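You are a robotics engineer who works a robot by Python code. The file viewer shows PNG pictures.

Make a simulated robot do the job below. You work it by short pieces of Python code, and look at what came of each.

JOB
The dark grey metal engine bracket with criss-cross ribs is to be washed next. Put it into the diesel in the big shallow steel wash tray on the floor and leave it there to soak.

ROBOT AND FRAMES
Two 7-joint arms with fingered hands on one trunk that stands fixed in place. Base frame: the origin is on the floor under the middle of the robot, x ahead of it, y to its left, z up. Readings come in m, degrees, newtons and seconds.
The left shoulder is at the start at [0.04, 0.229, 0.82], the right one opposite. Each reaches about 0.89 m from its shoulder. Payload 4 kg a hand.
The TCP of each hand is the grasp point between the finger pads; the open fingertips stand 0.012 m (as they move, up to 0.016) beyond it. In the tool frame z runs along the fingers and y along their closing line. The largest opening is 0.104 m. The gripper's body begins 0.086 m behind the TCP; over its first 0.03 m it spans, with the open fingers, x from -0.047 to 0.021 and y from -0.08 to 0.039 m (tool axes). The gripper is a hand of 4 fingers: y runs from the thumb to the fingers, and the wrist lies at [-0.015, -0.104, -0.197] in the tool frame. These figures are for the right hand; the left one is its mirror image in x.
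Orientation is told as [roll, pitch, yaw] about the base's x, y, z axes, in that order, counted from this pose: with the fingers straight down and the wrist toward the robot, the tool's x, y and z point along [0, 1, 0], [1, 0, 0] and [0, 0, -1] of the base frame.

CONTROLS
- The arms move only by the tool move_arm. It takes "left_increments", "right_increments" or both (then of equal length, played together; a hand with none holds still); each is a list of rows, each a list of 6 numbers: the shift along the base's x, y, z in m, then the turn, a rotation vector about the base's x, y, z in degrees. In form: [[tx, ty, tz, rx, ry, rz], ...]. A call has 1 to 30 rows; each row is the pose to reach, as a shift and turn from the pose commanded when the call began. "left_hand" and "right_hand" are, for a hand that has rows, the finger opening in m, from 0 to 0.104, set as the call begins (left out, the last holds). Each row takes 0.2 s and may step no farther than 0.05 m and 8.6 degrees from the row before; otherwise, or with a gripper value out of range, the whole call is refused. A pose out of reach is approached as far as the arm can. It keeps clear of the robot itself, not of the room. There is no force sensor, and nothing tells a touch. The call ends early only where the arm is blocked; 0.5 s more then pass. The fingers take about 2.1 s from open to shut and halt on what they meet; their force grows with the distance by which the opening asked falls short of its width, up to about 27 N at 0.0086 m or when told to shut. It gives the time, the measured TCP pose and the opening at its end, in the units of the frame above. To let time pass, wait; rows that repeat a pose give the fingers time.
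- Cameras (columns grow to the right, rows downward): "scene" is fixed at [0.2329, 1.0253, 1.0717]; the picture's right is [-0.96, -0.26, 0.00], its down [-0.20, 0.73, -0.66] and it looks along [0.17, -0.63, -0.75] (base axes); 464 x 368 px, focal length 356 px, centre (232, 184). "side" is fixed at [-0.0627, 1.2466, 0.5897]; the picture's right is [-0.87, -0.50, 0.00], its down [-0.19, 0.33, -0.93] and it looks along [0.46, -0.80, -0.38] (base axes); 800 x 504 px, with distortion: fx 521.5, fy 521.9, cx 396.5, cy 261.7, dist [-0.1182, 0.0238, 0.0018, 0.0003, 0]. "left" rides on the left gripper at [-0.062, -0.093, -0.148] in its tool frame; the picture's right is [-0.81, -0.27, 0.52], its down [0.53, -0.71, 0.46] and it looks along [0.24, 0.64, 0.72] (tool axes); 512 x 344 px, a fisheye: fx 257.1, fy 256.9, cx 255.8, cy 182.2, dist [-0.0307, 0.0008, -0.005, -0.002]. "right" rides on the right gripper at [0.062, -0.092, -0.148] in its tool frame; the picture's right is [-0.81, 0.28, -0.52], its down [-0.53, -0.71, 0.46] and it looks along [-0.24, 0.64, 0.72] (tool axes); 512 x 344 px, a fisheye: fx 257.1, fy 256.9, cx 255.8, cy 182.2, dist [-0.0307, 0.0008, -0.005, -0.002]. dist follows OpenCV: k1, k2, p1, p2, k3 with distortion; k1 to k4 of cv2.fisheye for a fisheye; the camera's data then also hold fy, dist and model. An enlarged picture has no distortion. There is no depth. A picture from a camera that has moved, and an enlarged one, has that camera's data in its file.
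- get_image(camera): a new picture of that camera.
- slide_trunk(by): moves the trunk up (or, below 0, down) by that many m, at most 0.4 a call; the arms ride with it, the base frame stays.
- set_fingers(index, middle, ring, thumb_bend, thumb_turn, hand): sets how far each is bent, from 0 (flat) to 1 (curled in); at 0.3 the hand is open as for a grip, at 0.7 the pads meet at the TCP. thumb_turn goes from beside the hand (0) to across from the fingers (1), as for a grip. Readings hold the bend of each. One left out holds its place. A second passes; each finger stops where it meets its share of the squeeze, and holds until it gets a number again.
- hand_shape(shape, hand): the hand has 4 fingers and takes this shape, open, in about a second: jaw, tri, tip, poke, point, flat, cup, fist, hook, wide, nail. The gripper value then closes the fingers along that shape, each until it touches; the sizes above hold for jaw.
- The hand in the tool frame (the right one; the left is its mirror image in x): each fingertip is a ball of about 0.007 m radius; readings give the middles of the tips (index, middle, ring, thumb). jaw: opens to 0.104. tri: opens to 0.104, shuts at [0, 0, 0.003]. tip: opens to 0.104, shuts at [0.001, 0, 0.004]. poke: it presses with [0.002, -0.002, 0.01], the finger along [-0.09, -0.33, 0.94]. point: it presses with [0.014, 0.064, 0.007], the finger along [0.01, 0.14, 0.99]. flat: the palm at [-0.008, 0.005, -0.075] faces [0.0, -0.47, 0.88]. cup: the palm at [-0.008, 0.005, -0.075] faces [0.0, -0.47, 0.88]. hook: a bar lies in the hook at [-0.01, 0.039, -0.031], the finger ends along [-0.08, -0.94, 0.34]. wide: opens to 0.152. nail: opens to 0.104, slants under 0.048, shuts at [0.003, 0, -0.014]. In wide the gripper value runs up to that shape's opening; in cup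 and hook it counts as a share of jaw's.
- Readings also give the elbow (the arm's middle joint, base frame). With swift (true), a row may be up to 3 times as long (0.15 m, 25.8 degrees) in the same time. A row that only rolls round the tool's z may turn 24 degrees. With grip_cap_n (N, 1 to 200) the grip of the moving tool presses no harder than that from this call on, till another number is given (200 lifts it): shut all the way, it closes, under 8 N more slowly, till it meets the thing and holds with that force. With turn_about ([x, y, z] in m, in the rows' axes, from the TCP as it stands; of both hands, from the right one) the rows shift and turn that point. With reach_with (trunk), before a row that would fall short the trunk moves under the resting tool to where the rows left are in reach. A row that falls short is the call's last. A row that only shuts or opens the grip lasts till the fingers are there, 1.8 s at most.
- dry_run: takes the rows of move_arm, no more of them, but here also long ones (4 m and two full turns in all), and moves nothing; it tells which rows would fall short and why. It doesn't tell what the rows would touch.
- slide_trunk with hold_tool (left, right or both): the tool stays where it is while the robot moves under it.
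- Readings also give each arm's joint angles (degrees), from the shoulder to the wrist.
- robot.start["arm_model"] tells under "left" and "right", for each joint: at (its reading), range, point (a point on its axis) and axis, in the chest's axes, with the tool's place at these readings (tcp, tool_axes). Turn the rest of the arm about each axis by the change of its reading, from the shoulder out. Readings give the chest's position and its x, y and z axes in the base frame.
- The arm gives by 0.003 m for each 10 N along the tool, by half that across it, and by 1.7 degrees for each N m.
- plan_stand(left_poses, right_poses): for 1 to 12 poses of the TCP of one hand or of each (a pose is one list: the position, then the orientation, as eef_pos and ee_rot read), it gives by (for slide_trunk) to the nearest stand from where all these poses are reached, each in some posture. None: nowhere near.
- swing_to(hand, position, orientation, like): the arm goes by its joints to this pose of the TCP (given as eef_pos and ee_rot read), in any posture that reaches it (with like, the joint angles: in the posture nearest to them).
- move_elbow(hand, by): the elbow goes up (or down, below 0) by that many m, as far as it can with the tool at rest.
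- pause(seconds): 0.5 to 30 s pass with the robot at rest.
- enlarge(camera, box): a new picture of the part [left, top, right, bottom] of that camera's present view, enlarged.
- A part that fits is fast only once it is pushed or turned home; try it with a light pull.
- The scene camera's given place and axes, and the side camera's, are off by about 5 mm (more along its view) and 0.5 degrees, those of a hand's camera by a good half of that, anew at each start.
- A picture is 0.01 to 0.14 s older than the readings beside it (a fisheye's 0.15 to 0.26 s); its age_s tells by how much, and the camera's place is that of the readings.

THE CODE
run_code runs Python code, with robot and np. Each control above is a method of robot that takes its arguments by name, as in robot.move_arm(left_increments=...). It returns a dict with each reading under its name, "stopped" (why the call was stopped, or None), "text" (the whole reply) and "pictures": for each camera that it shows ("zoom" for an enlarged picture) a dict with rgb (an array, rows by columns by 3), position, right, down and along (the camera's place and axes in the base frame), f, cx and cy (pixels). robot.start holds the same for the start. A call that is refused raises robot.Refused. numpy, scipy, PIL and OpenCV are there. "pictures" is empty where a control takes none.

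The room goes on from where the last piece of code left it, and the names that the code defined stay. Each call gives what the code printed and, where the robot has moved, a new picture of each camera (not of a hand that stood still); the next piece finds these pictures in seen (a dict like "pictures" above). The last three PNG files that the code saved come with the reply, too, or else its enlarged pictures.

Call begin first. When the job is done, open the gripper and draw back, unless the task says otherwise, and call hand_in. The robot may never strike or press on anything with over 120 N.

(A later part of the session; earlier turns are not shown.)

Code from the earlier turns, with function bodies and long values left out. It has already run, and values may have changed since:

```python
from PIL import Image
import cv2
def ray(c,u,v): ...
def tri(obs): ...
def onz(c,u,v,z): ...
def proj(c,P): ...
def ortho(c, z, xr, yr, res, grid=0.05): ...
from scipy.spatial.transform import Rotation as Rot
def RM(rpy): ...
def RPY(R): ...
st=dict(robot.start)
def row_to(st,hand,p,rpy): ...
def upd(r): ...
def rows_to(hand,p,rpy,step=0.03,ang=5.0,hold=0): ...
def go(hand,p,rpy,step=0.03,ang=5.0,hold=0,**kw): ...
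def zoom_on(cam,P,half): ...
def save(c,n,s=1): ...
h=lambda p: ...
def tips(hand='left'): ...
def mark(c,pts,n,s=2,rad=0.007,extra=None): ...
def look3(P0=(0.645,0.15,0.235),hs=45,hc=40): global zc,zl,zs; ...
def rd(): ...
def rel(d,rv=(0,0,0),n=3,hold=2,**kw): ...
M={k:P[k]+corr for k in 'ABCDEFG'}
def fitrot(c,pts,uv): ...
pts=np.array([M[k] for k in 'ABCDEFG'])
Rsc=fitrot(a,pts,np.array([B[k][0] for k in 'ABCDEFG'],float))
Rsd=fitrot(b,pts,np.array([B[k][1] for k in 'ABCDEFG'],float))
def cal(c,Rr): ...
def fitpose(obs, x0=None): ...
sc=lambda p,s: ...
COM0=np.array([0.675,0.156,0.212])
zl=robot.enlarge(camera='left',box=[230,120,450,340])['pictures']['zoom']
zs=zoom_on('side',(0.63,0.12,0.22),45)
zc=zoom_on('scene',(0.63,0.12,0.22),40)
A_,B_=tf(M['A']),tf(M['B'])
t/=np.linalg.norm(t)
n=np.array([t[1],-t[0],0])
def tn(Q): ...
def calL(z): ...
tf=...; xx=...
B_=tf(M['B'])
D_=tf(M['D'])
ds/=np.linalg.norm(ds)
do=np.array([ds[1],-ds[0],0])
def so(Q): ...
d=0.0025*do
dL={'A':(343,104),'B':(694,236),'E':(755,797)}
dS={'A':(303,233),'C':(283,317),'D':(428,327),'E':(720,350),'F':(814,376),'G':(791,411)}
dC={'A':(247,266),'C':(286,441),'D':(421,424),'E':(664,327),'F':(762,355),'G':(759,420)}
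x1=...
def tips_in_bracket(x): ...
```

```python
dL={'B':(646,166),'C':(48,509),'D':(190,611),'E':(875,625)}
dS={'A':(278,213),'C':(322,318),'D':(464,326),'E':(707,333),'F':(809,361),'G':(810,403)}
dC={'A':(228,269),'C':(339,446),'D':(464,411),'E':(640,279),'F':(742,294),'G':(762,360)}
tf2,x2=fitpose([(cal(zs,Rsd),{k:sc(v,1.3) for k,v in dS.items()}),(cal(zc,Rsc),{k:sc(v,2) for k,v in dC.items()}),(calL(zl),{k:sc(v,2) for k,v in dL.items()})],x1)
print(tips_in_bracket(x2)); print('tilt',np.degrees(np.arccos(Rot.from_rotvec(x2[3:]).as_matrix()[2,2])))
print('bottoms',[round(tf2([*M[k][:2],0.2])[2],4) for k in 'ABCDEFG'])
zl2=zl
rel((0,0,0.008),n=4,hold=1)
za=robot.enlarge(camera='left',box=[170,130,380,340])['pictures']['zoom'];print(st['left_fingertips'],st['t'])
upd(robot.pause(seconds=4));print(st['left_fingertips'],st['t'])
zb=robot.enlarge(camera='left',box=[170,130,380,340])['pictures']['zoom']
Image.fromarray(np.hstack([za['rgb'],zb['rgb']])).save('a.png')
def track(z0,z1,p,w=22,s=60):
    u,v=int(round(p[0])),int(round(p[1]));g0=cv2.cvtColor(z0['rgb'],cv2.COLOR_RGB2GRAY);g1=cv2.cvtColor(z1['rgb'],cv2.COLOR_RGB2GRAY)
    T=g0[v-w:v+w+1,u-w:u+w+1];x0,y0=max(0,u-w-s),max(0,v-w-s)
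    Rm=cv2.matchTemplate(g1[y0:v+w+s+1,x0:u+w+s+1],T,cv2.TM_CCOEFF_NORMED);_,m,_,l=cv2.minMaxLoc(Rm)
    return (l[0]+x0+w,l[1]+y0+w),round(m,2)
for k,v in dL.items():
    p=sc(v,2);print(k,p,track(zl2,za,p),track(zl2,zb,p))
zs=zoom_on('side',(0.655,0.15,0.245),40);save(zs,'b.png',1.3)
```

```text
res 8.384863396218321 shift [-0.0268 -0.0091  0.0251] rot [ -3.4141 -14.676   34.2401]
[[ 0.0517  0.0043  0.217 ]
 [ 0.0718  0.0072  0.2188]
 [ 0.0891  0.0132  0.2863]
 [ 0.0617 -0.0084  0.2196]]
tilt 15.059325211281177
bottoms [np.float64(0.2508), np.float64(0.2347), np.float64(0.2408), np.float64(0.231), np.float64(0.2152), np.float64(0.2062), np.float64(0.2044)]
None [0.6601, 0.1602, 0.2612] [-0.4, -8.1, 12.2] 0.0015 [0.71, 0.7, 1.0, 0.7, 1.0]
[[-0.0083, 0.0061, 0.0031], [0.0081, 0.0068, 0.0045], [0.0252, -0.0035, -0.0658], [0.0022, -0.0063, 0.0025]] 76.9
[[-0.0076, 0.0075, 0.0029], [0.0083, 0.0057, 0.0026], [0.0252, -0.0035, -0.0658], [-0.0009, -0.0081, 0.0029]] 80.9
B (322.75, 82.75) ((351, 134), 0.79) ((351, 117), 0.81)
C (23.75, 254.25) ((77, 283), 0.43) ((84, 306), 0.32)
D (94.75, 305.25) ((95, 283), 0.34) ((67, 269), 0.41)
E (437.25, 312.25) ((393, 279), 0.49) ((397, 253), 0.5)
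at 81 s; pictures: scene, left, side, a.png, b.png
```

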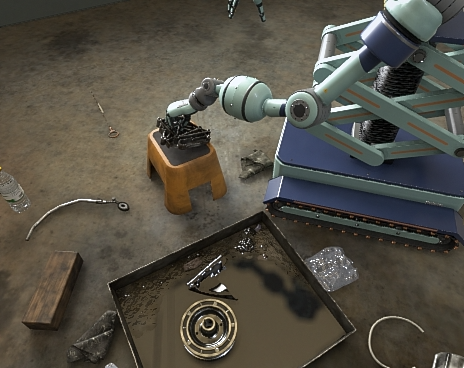

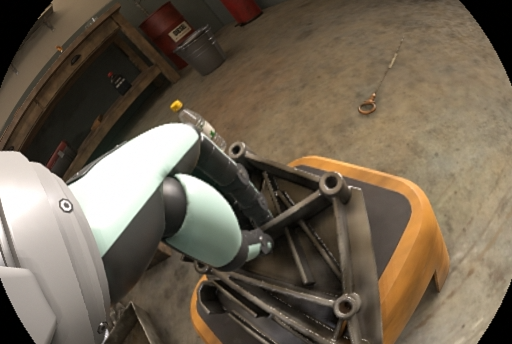

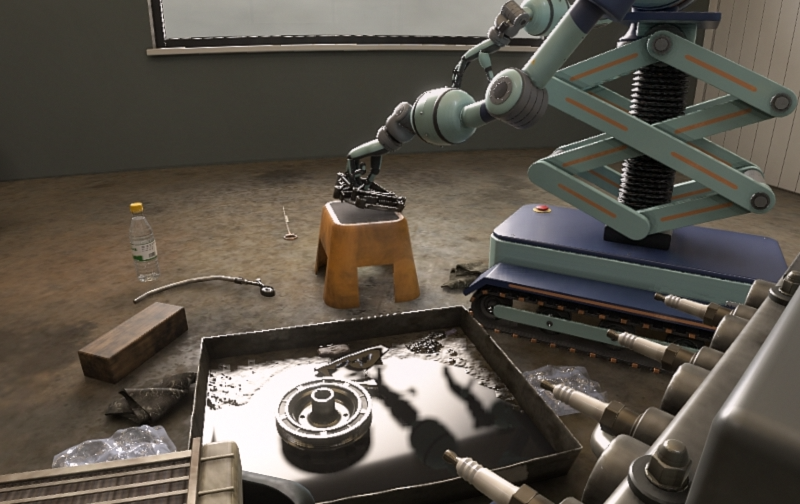

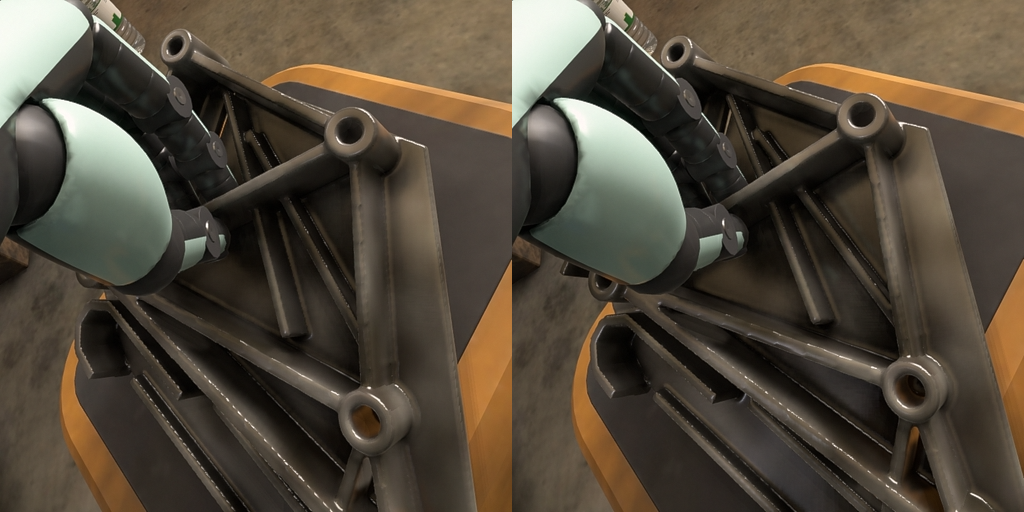

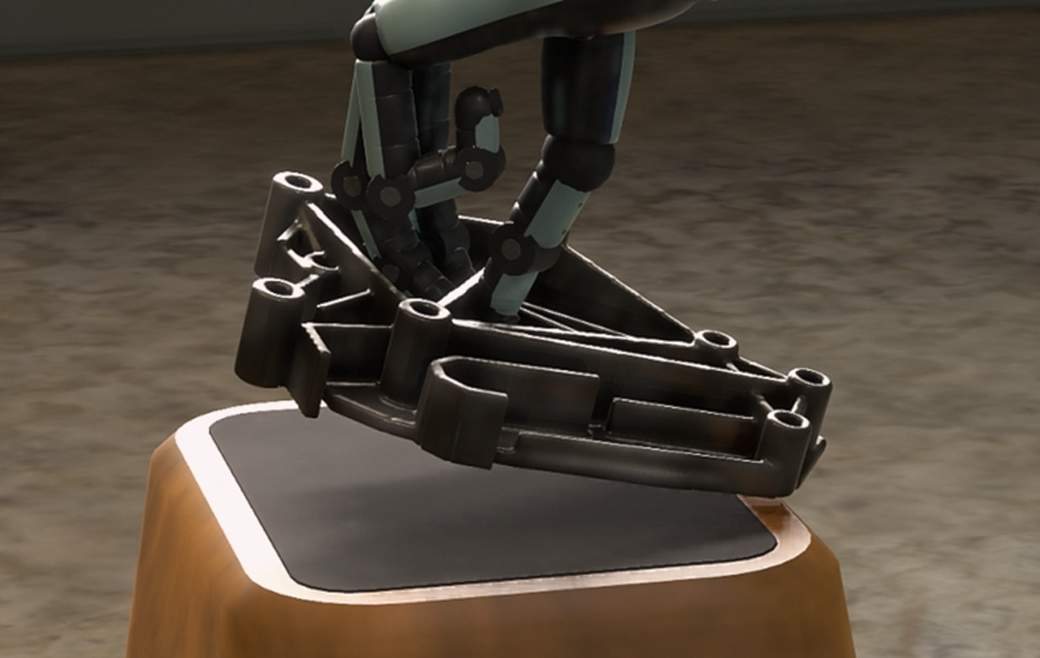

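```python
zs_h,zb_h=zs,zb
go('left',(0.645,0.168,0.243),(0,-8,15),step=0.005,ang=1)
go('left',(0.630,0.174,0.228),(0,-8,17),step=0.004,ang=1)
rel((0,0,-0.006),n=3,hold=2)
print(st['left_fingertips'])
look3((0.63,0.17,0.235),40,35)
```

```text
left None [0.6446, 0.1675, 0.2424] [0.0, -8.0, 14.7] 0.0004 chest [0.0112, 0.0006, 0.7953]
left None [0.6327, 0.1744, 0.2279] [0.3, -8.2, 16.9] 0.0011 chest [0.0112, 0.0005, 0.7953]
None [0.6316, 0.1746, 0.2246] [0.3, -8.3, 16.9] 0.0013 [0.69, 0.7, 1.0, 0.7, 1.0]
[[-0.0066, 0.0086, 0.0041], [0.0075, 0.0069, 0.0043], [0.0252, -0.0035, -0.0658], [-0.0012, -0.0053, 0.0022]]
at 85 s; pictures: scene, left, side, a.png, b.png, c.png
```

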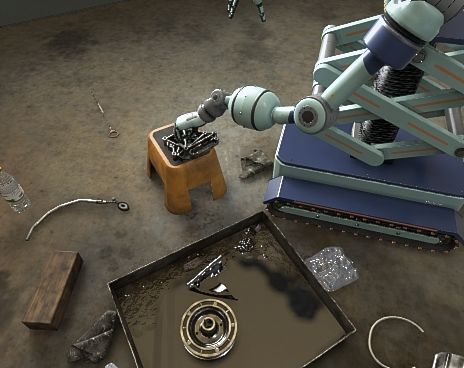

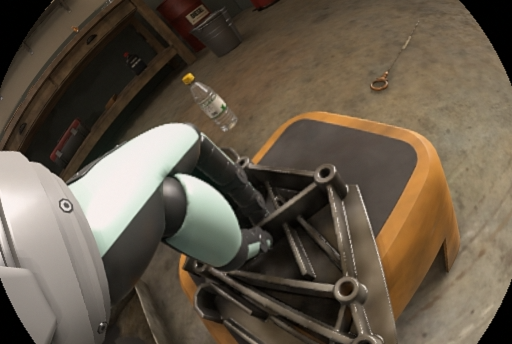

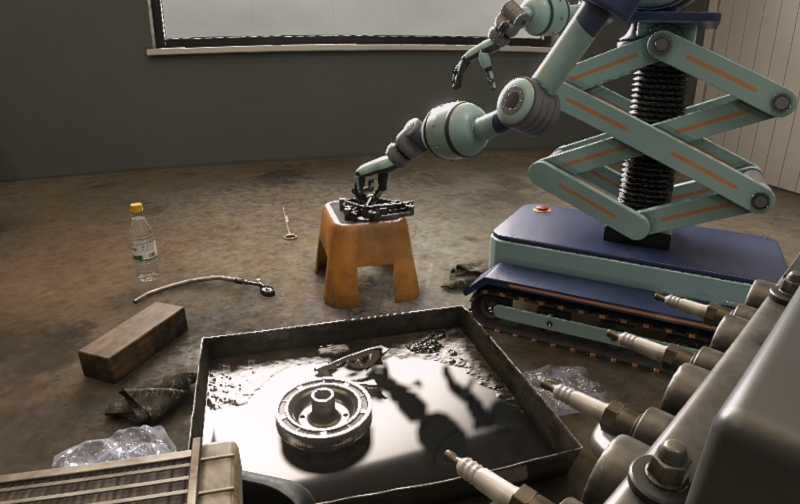

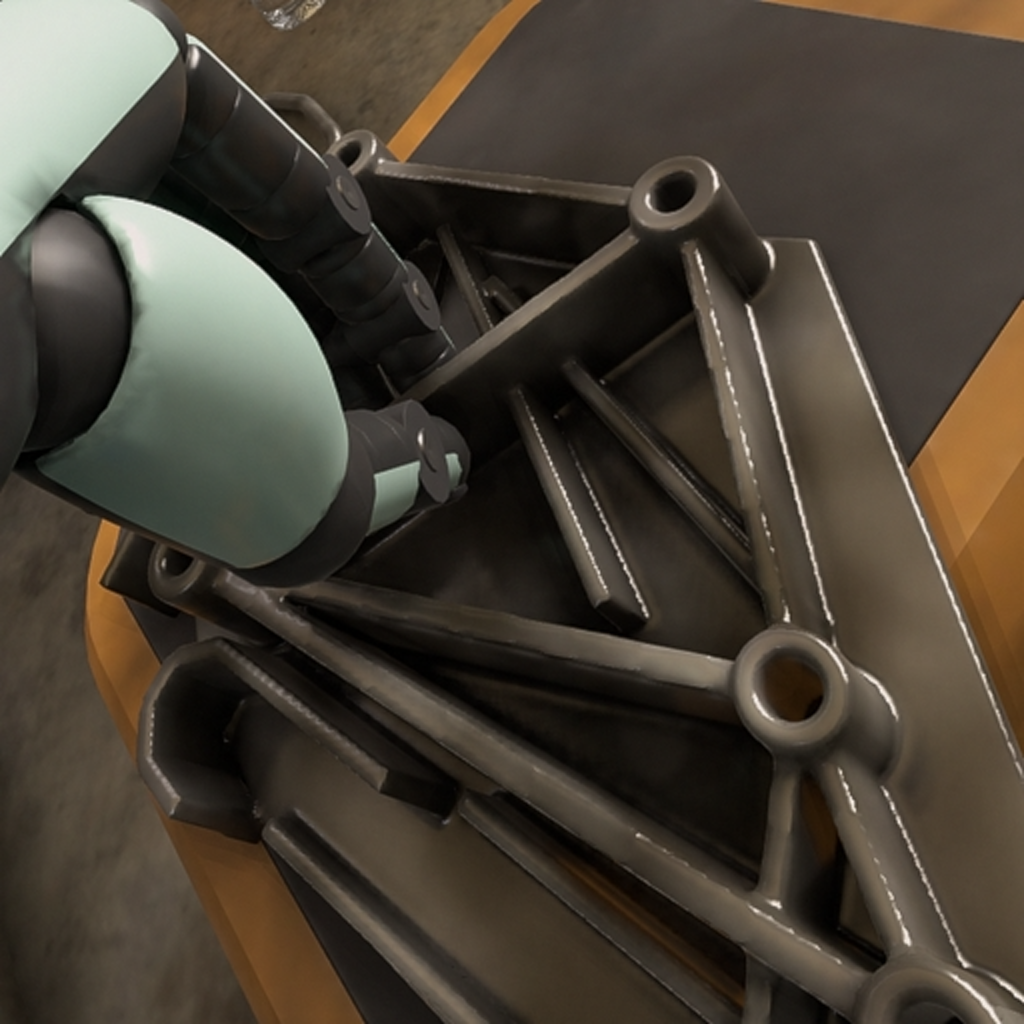

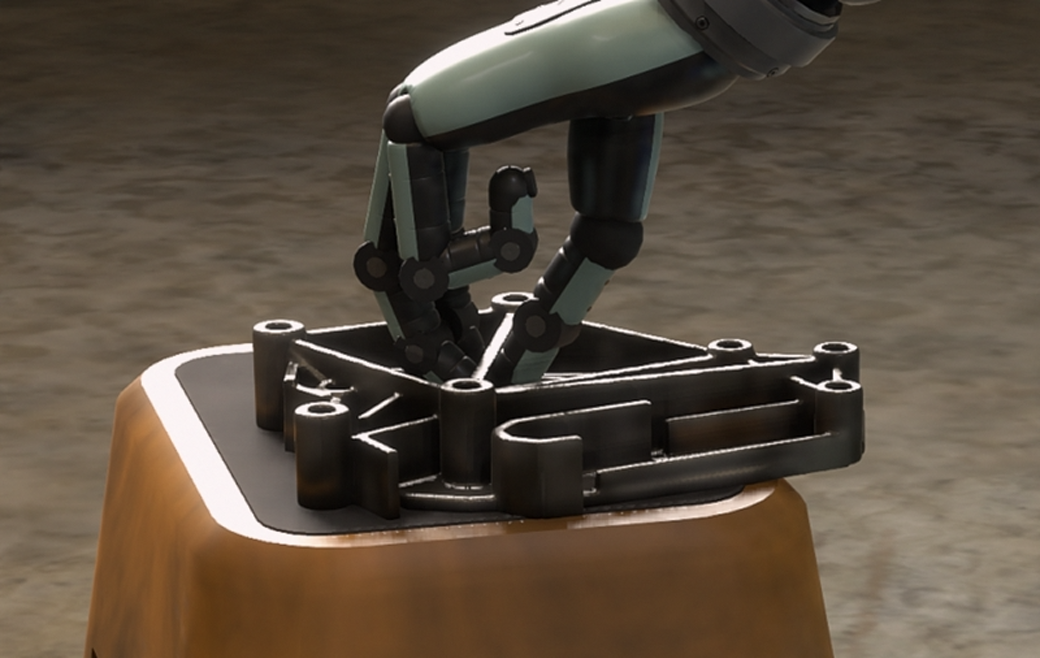

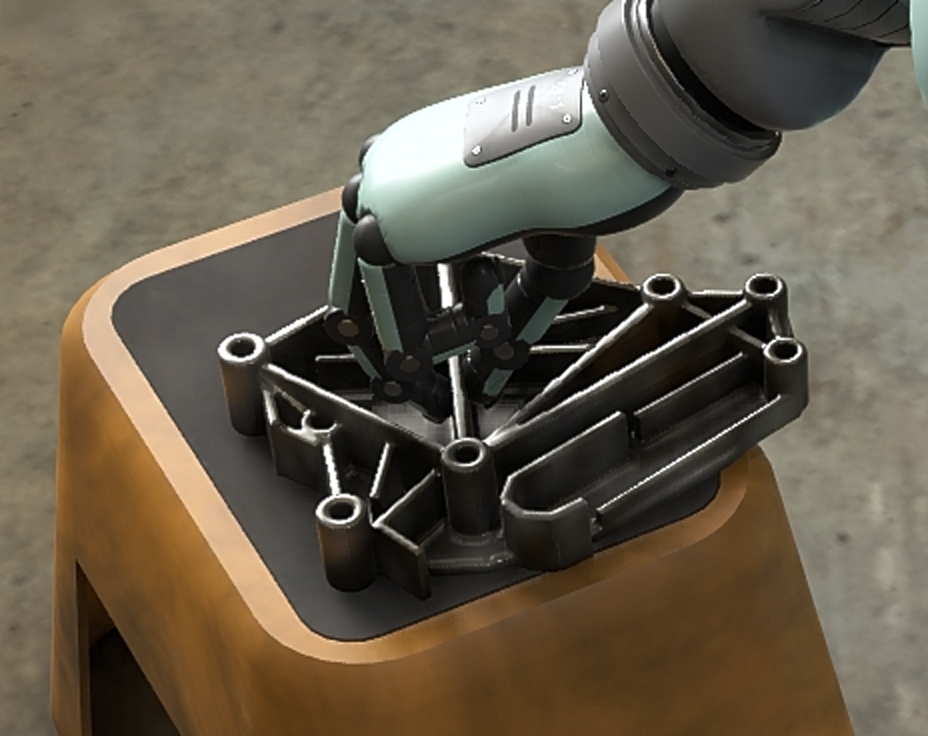

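```python
rel((0,0,0),n=1,hold=4,left_hand=0.016)
rel((0,0,0.05),n=10,hold=1)
r=upd(robot.hand_shape(shape='jaw',hand='left'))
go('left',(0.74,0.27,0.33),(0,0,0),step=0.025,hold=2)
rd()
K1=calL(robot.enlarge(camera='left',box=[340,170,512,342])['pictures']['zoom']);save(K1,'a.png',2)
zs=zoom_on('side',(0.63,0.17,0.22),40);save(zs,'b.png',1.3)
zc=zoom_on('scene',(0.63,0.17,0.22),35);save(zc,'c.png',2)
```

```text
None [0.6326, 0.1744, 0.2242] [0.2, -8.3, 17.0] 0.0173 [0.64, 0.64, 0.95, 0.63, 1.0]
None [0.6323, 0.1759, 0.2724] [0.2, -8.2, 16.9] 0.0173 [0.64, 0.64, 0.95, 0.63, 1.0]
left None [0.7417, 0.2705, 0.3298] [-0.4, 0.7, 0.1] 0.0957 chest [0.0109, 0.0005, 0.7955]
rest [0.7419, 0.2705, 0.33] [-0.4, 0.7, 0.1] 0.0957 [0.32, 0.3, 0.3, 0.34, 0.98]
at 95 s; pictures: scene, left, side, a.png, b.png, c.png
```

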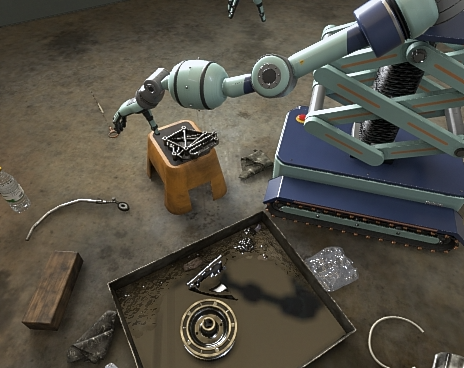

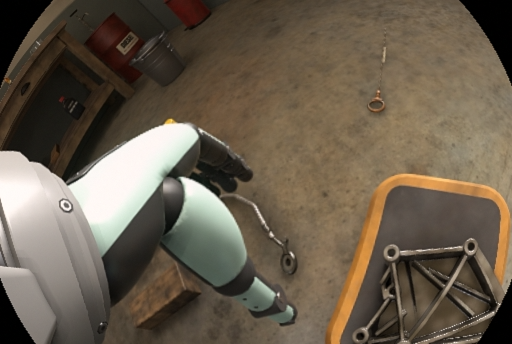

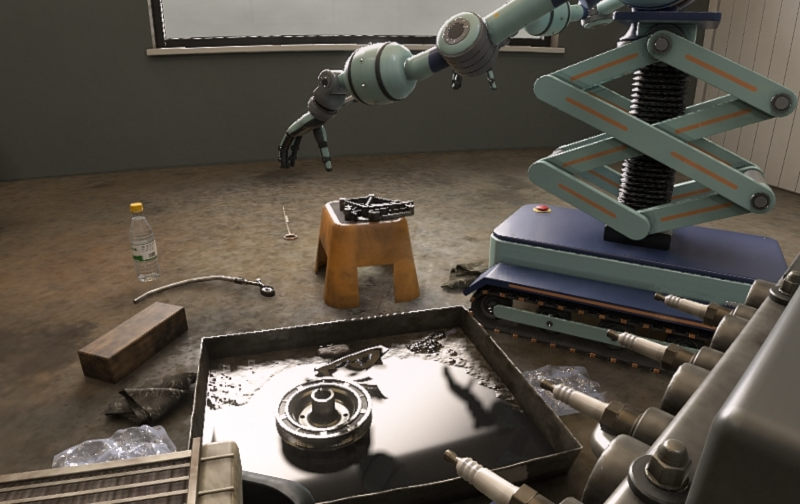

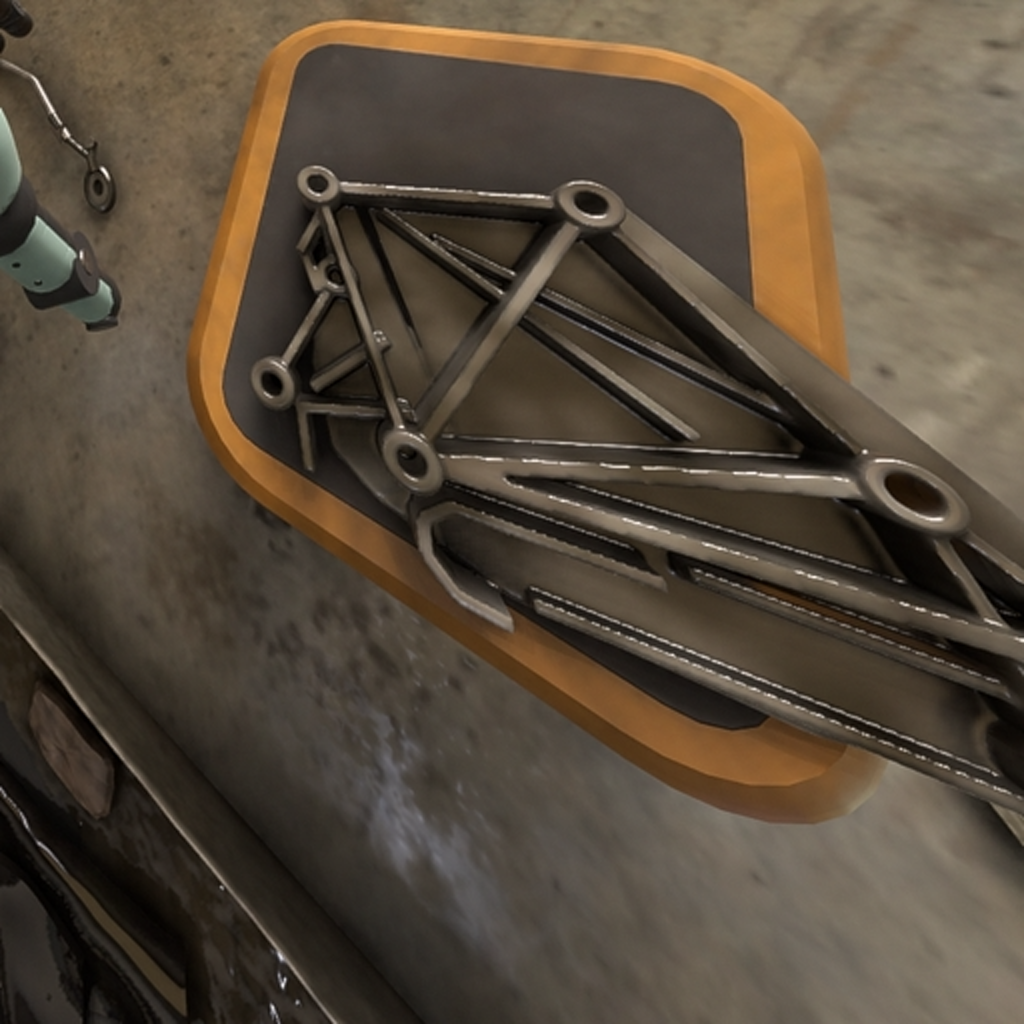

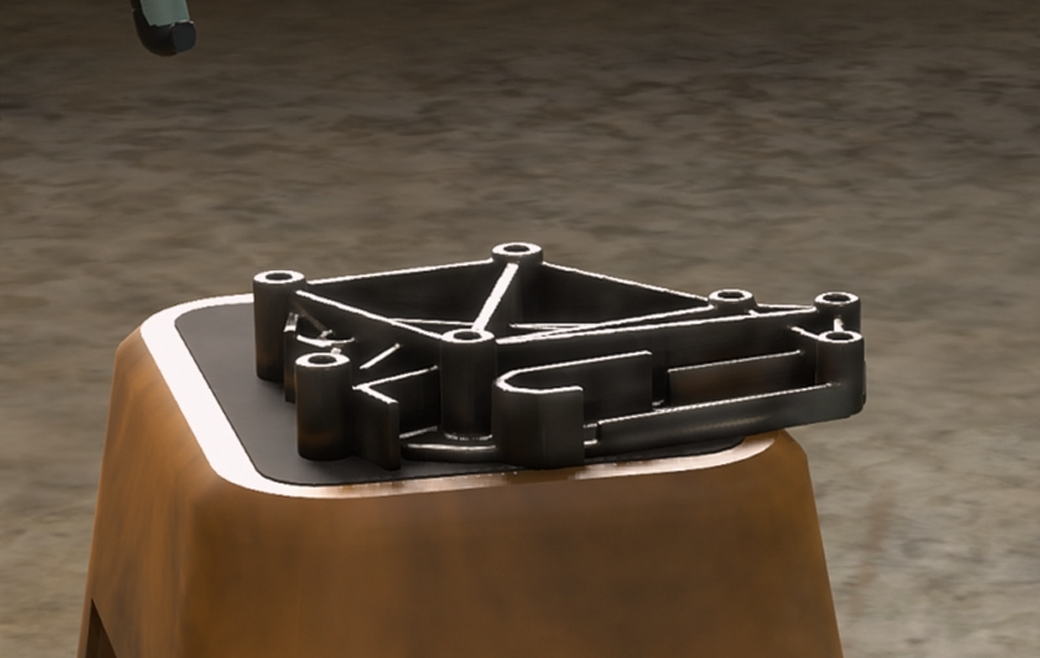

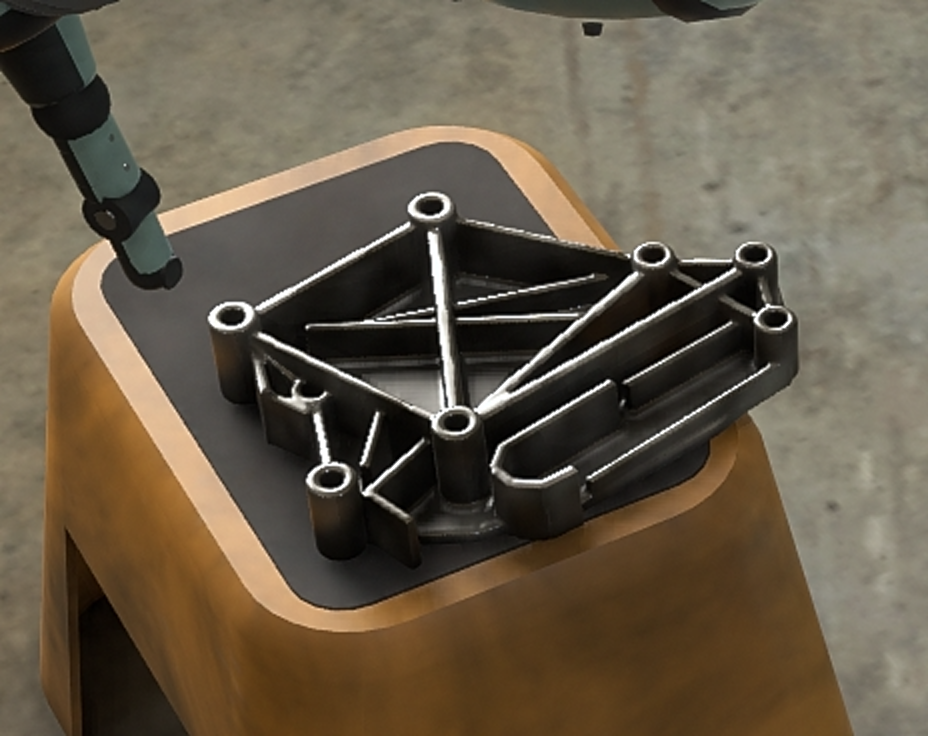

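```python
dL={'A':(317,184),'B':(589,204),'C':(271,382),'D':(411,460),'E':(914,494)}
dS={'A':(278,277),'B':(517,248),'C':(322,359),'D':(467,336),'E':(731,295),'F':(836,298),'G':(839,336)}
dC={'A':(232,315),'B':(431,206),'C':(331,479),'D':(454,421),'E':(652,255),'F':(755,254),'G':(774,317)}
tf,xx=fitpose([(cal(zs,Rsd),{k:sc(v,1.3) for k,v in dS.items()}),(cal(zc,Rsc),{k:sc(v,2) for k,v in dC.items()}),(K1,{k:sc(v,2) for k,v in dL.items()})],xx)
def frames():
    global A_,B_,D_,t,n,ds,do
    A_,B_,D_=tf(M['A']),tf(M['B']),tf(M['D'])
    t=(A_-B_);t[2]=0;t/=np.linalg.norm(t);n=np.array([t[1],-t[0],0])
    ds=D_-B_;ds[2]=0;ds/=np.linalg.norm(ds);do=np.array([ds[1],-ds[0],0])
    print('yaw n',np.degrees(np.arctan2(n[1],n[0])),'yaw o',np.degrees(np.arctan2(do[1],do[0])),'com',tf(COM0))
frames()
for k in 'ABCDEFG': print(k,tf(M[k]),so(tf(M[k]))[0])
def ortho_b(c,z,e1,e2,r1,r2,res=0.0002,grid=0.01):
    # right = e1, up = e2
    a1=np.arange(r1[0],r1[1],res);a2=np.arange(r2[1],r2[0],-res)
    U,V=np.meshgrid(a1,a2);Q=B_[None]+U.reshape(-1,1)*e1+V.reshape(-1,1)*e2;Q[:,2]=z
    uv=proj(c,Q).reshape(*U.shape,2).astype(np.float32)
    im=cv2.remap(np.ascontiguousarray(c['rgb']),uv[...,0],uv[...,1],cv2.INTER_CUBIC)
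    im=np.clip(255*(im/255.)**0.7,0,255).astype(np.uint8);ov=im.copy()
    for x in np.arange(np.ceil(r1[0]/grid)*grid,r1[1],grid):
        r=int(round((x-r1[0])/res));cv2.line(ov,(r,0),(r,im.shape[0]),(0,255,255),1)
        for I in (im,ov):cv2.putText(I,'%d'%round(x*1000),(r+2,10),0,0.4,(255,255,0),1)
    for y in np.arange(np.ceil(r2[0]/grid)*grid,r2[1],grid):
        r=int(round((r2[1]-y)/res));cv2.line(ov,(0,r),(im.shape[1],r),(0,255,255),1)
        for I in (im,ov):cv2.putText(I,'%d'%round(y*1000),(0,r-2),0,0.4,(255,255,0),1)
    return cv2.addWeighted(im,0.8,ov,0.2,0)
Image.fromarray(ortho_b(K1,0.227,do,ds,(-0.12,0.09),(-0.02,0.15))).save('o1.png')
Image.fromarray(ortho_b(K1,0.222,t,-n,(-0.09,0.12),(-0.02,0.15))).save('o2.png')
```

```text
res 3.689098380177086 shift [-0.0538  0.0072 -0.0003] rot [ 0.3822  0.4823 29.3492]
yaw n -30.885839491615375 yaw o 24.08041895674808 com [0.6183 0.1675 0.2117]
A [0.7023 0.188  0.2332] [0.0481 0.0686 0.2332]
B [0.6593 0.1161 0.2316] [0.     0.     0.2316]
C [0.6444 0.2472 0.2308] [0.1258 0.04   0.2308]
D [0.6141 0.217  0.2327] [0.1106 0.     0.2327]
E [0.5815 0.114  0.2256] [ 0.0298 -0.0719  0.2256]
F [0.5477 0.1063 0.229 ] [ 0.0366 -0.1058  0.229 ]
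G [0.5328 0.1316 0.2241] [ 0.0657 -0.1092  0.2241]
at 95 s; pictures: o1.png, o2.png
```

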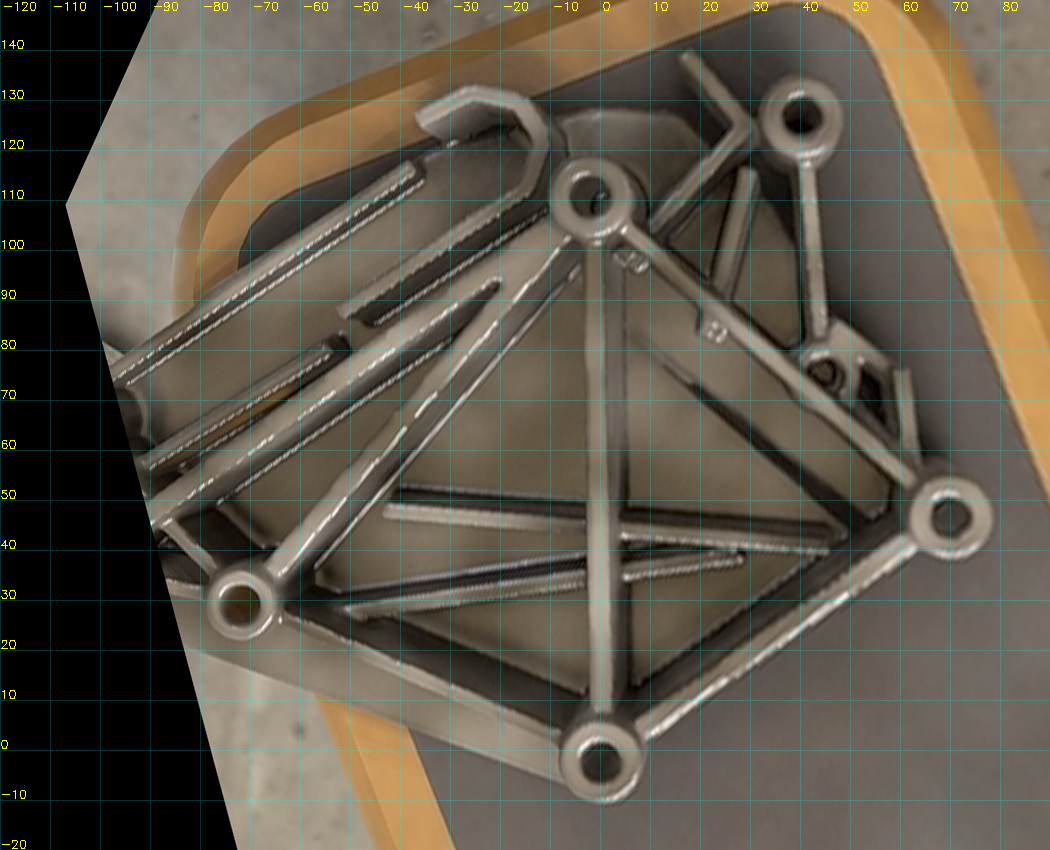

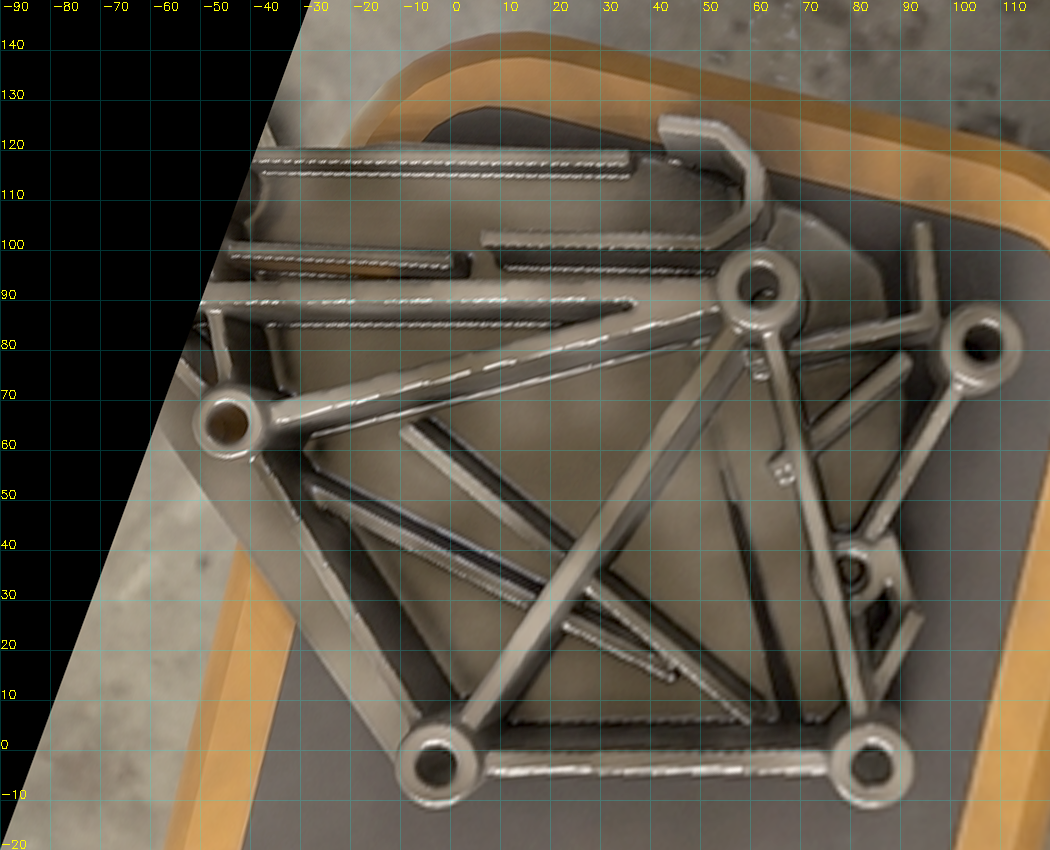

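```python
Gp=B_+0.052*ds+0.0365*do;print(Gp)
PR=(0,0,16)
print(robot.dry_run(left_increments=[row_to(st,'left',(Gp[0],Gp[1],0.217),PR)])['text'])
go('left',(Gp[0],Gp[1],0.275),PR,step=0.02,ang=3,hold=3,left_hand=0.09)
go('left',(Gp[0],Gp[1],0.248),PR,step=0.006,hold=2)
rd();print(so(tips()));print(st['left_fingertips'])
look3((0.65,0.17,0.235),40,35)
```

```text
[0.6714 0.1784 0.2316]
every row is in reach
left fingertips at the last pose, as now bent (base frame): [[0.727, 0.188, 0.216], [0.723, 0.205, 0.215], [0.719, 0.22, 0.219], [0.613, 0.161, 0.216]]
left None [0.67, 0.1787, 0.2742] [0.3, -0.2, 15.9] 0.0892 chest [0.0109, 0.0005, 0.7948]
left None [0.6701, 0.1776, 0.2504] [0.0, 0.0, 16.1] 0.0892 chest [0.0109, 0.0005, 0.7948]
rest [0.67, 0.1778, 0.2502] [0.0, -0.1, 16.2] 0.0892 [0.35, 0.35, 0.35, 0.37, 0.98]
[[ 0.0386  0.0863  0.2466]
 [ 0.0555  0.0882  0.2459]
 [ 0.071   0.0914  0.2491]
 [ 0.059  -0.0177  0.247 ]]
[[-0.0062, 0.0526, 0.0037], [0.0108, 0.0522, 0.0044], [0.0266, 0.0533, 0.0012], [-0.0003, -0.0532, 0.0031]]
at 101 s; pictures: scene, left, side, a.png, b.png, c.png
```

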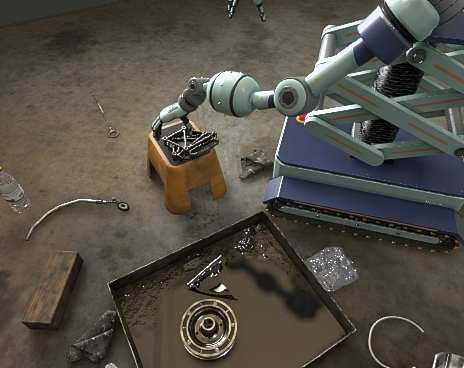

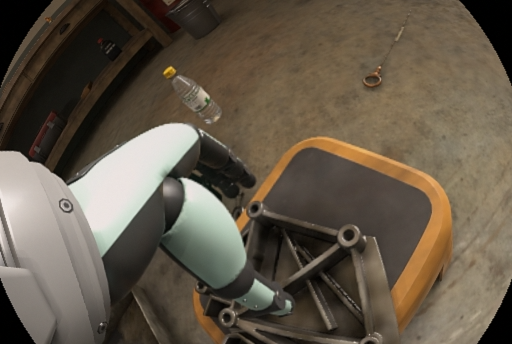

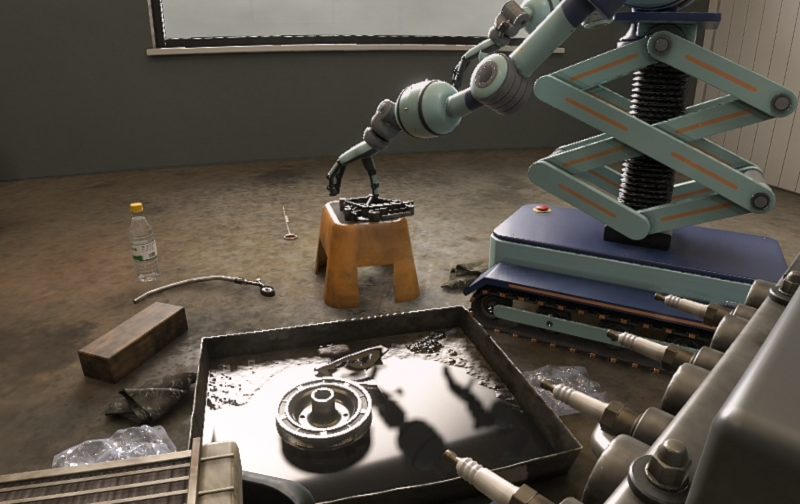

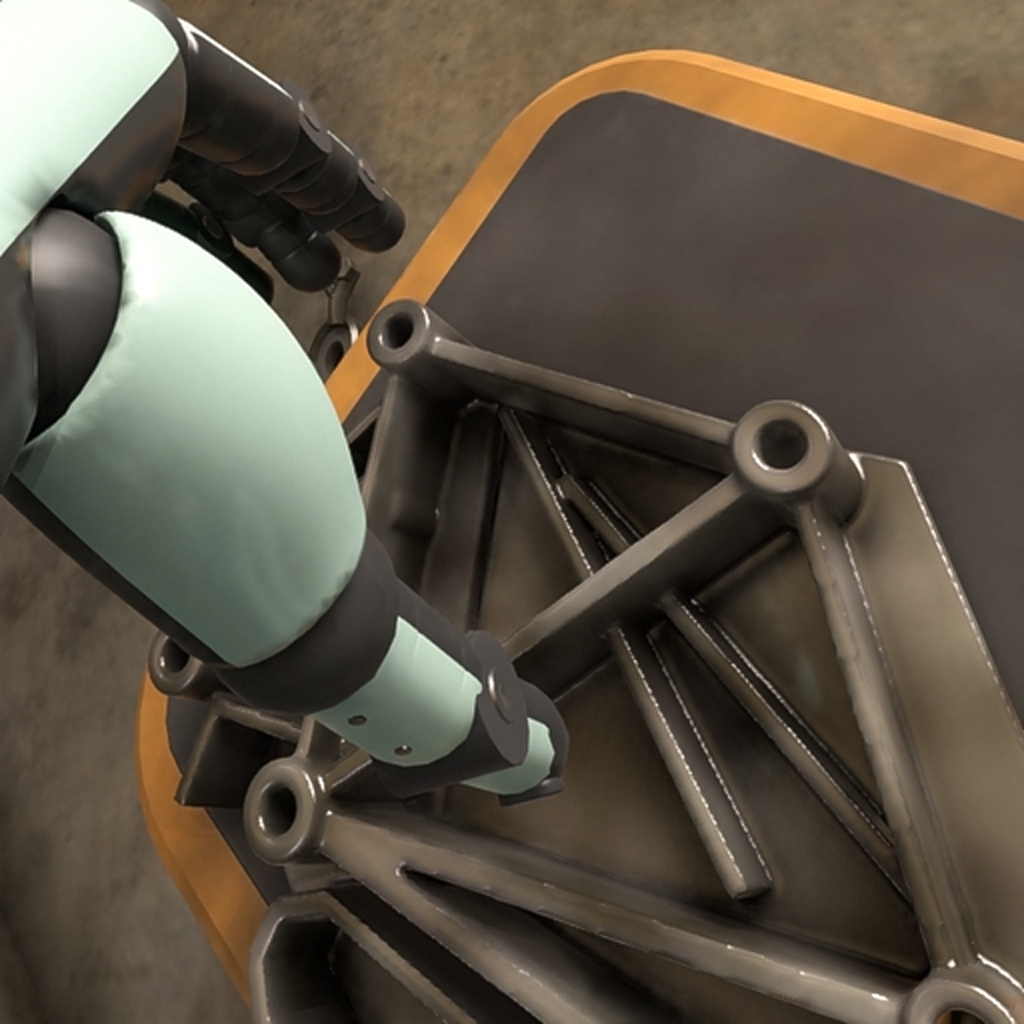

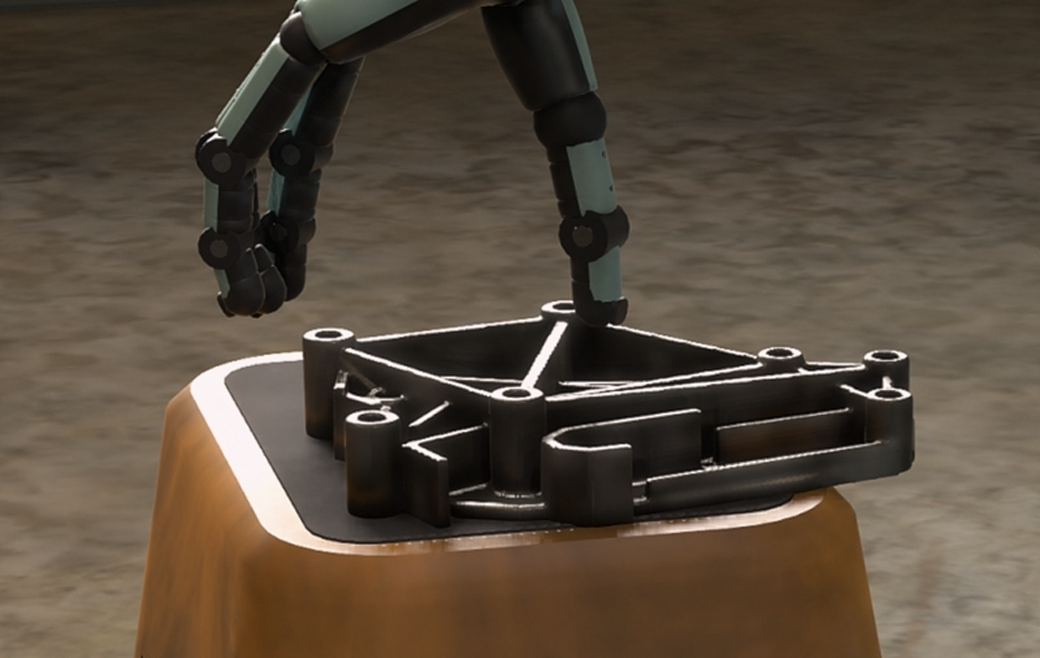

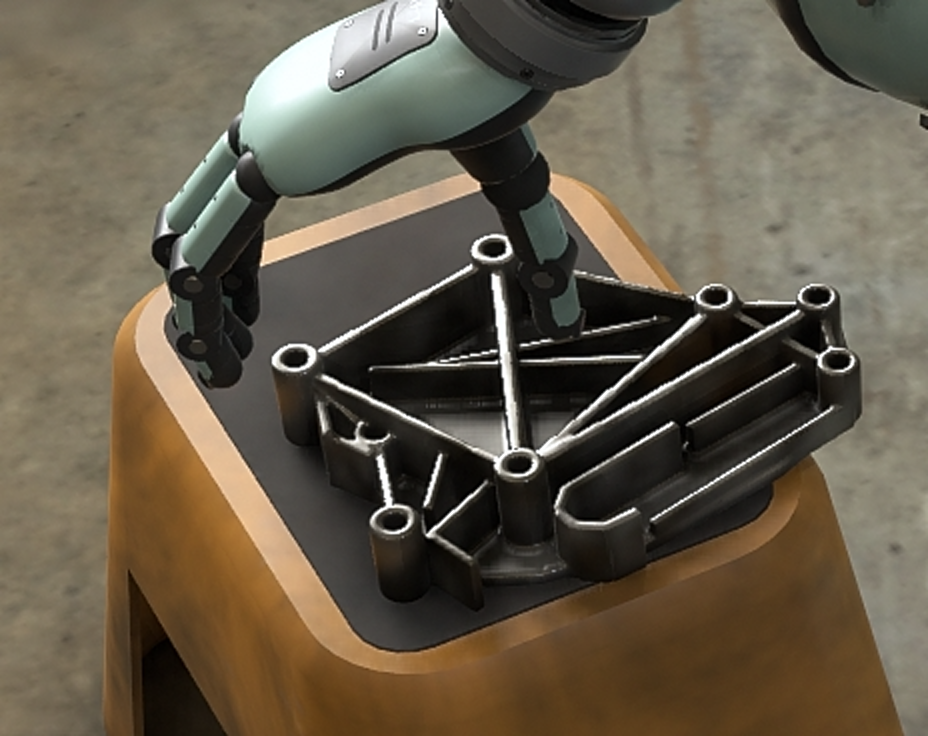

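```python
d=0.001*do+0.0008*ds
rel((d[0],d[1],-0.02),n=6,hold=2);print(so(tips()))
rel((0,0,0.2185-st['left_eef_pos'][2]),n=4,hold=2)
rd();print(so(tips()));print(st['left_fingertips'])
look3((0.65,0.17,0.235),40,35)
```

```text
None [0.6709, 0.1773, 0.2288] [0.2, -0.1, 16.0] 0.0892 [0.35, 0.35, 0.35, 0.37, 0.98]
[[ 0.0376  0.0868  0.2252]
 [ 0.0545  0.0888  0.2245]
 [ 0.07    0.0921  0.2278]
 [ 0.0583 -0.0171  0.2256]]
None [0.6707, 0.1776, 0.2205] [0.2, -0.1, 16.0] 0.0892 [0.35, 0.35, 0.35, 0.37, 0.98]
rest [0.6708, 0.1777, 0.2206] [0.2, -0.1, 16.0] 0.0892 [0.35, 0.35, 0.35, 0.37, 0.98]
[[ 0.038   0.0869  0.217 ]
 [ 0.0549  0.0889  0.2163]
 [ 0.0704  0.0922  0.2196]
 [ 0.0587 -0.017   0.2174]]
[[-0.0062, 0.0526, 0.0037], [0.0108, 0.0522, 0.0044], [0.0266, 0.0533, 0.0012], [-0.0003, -0.0532, 0.0031]]
at 105 s; pictures: scene, left, side, a.png, b.png, c.png
```

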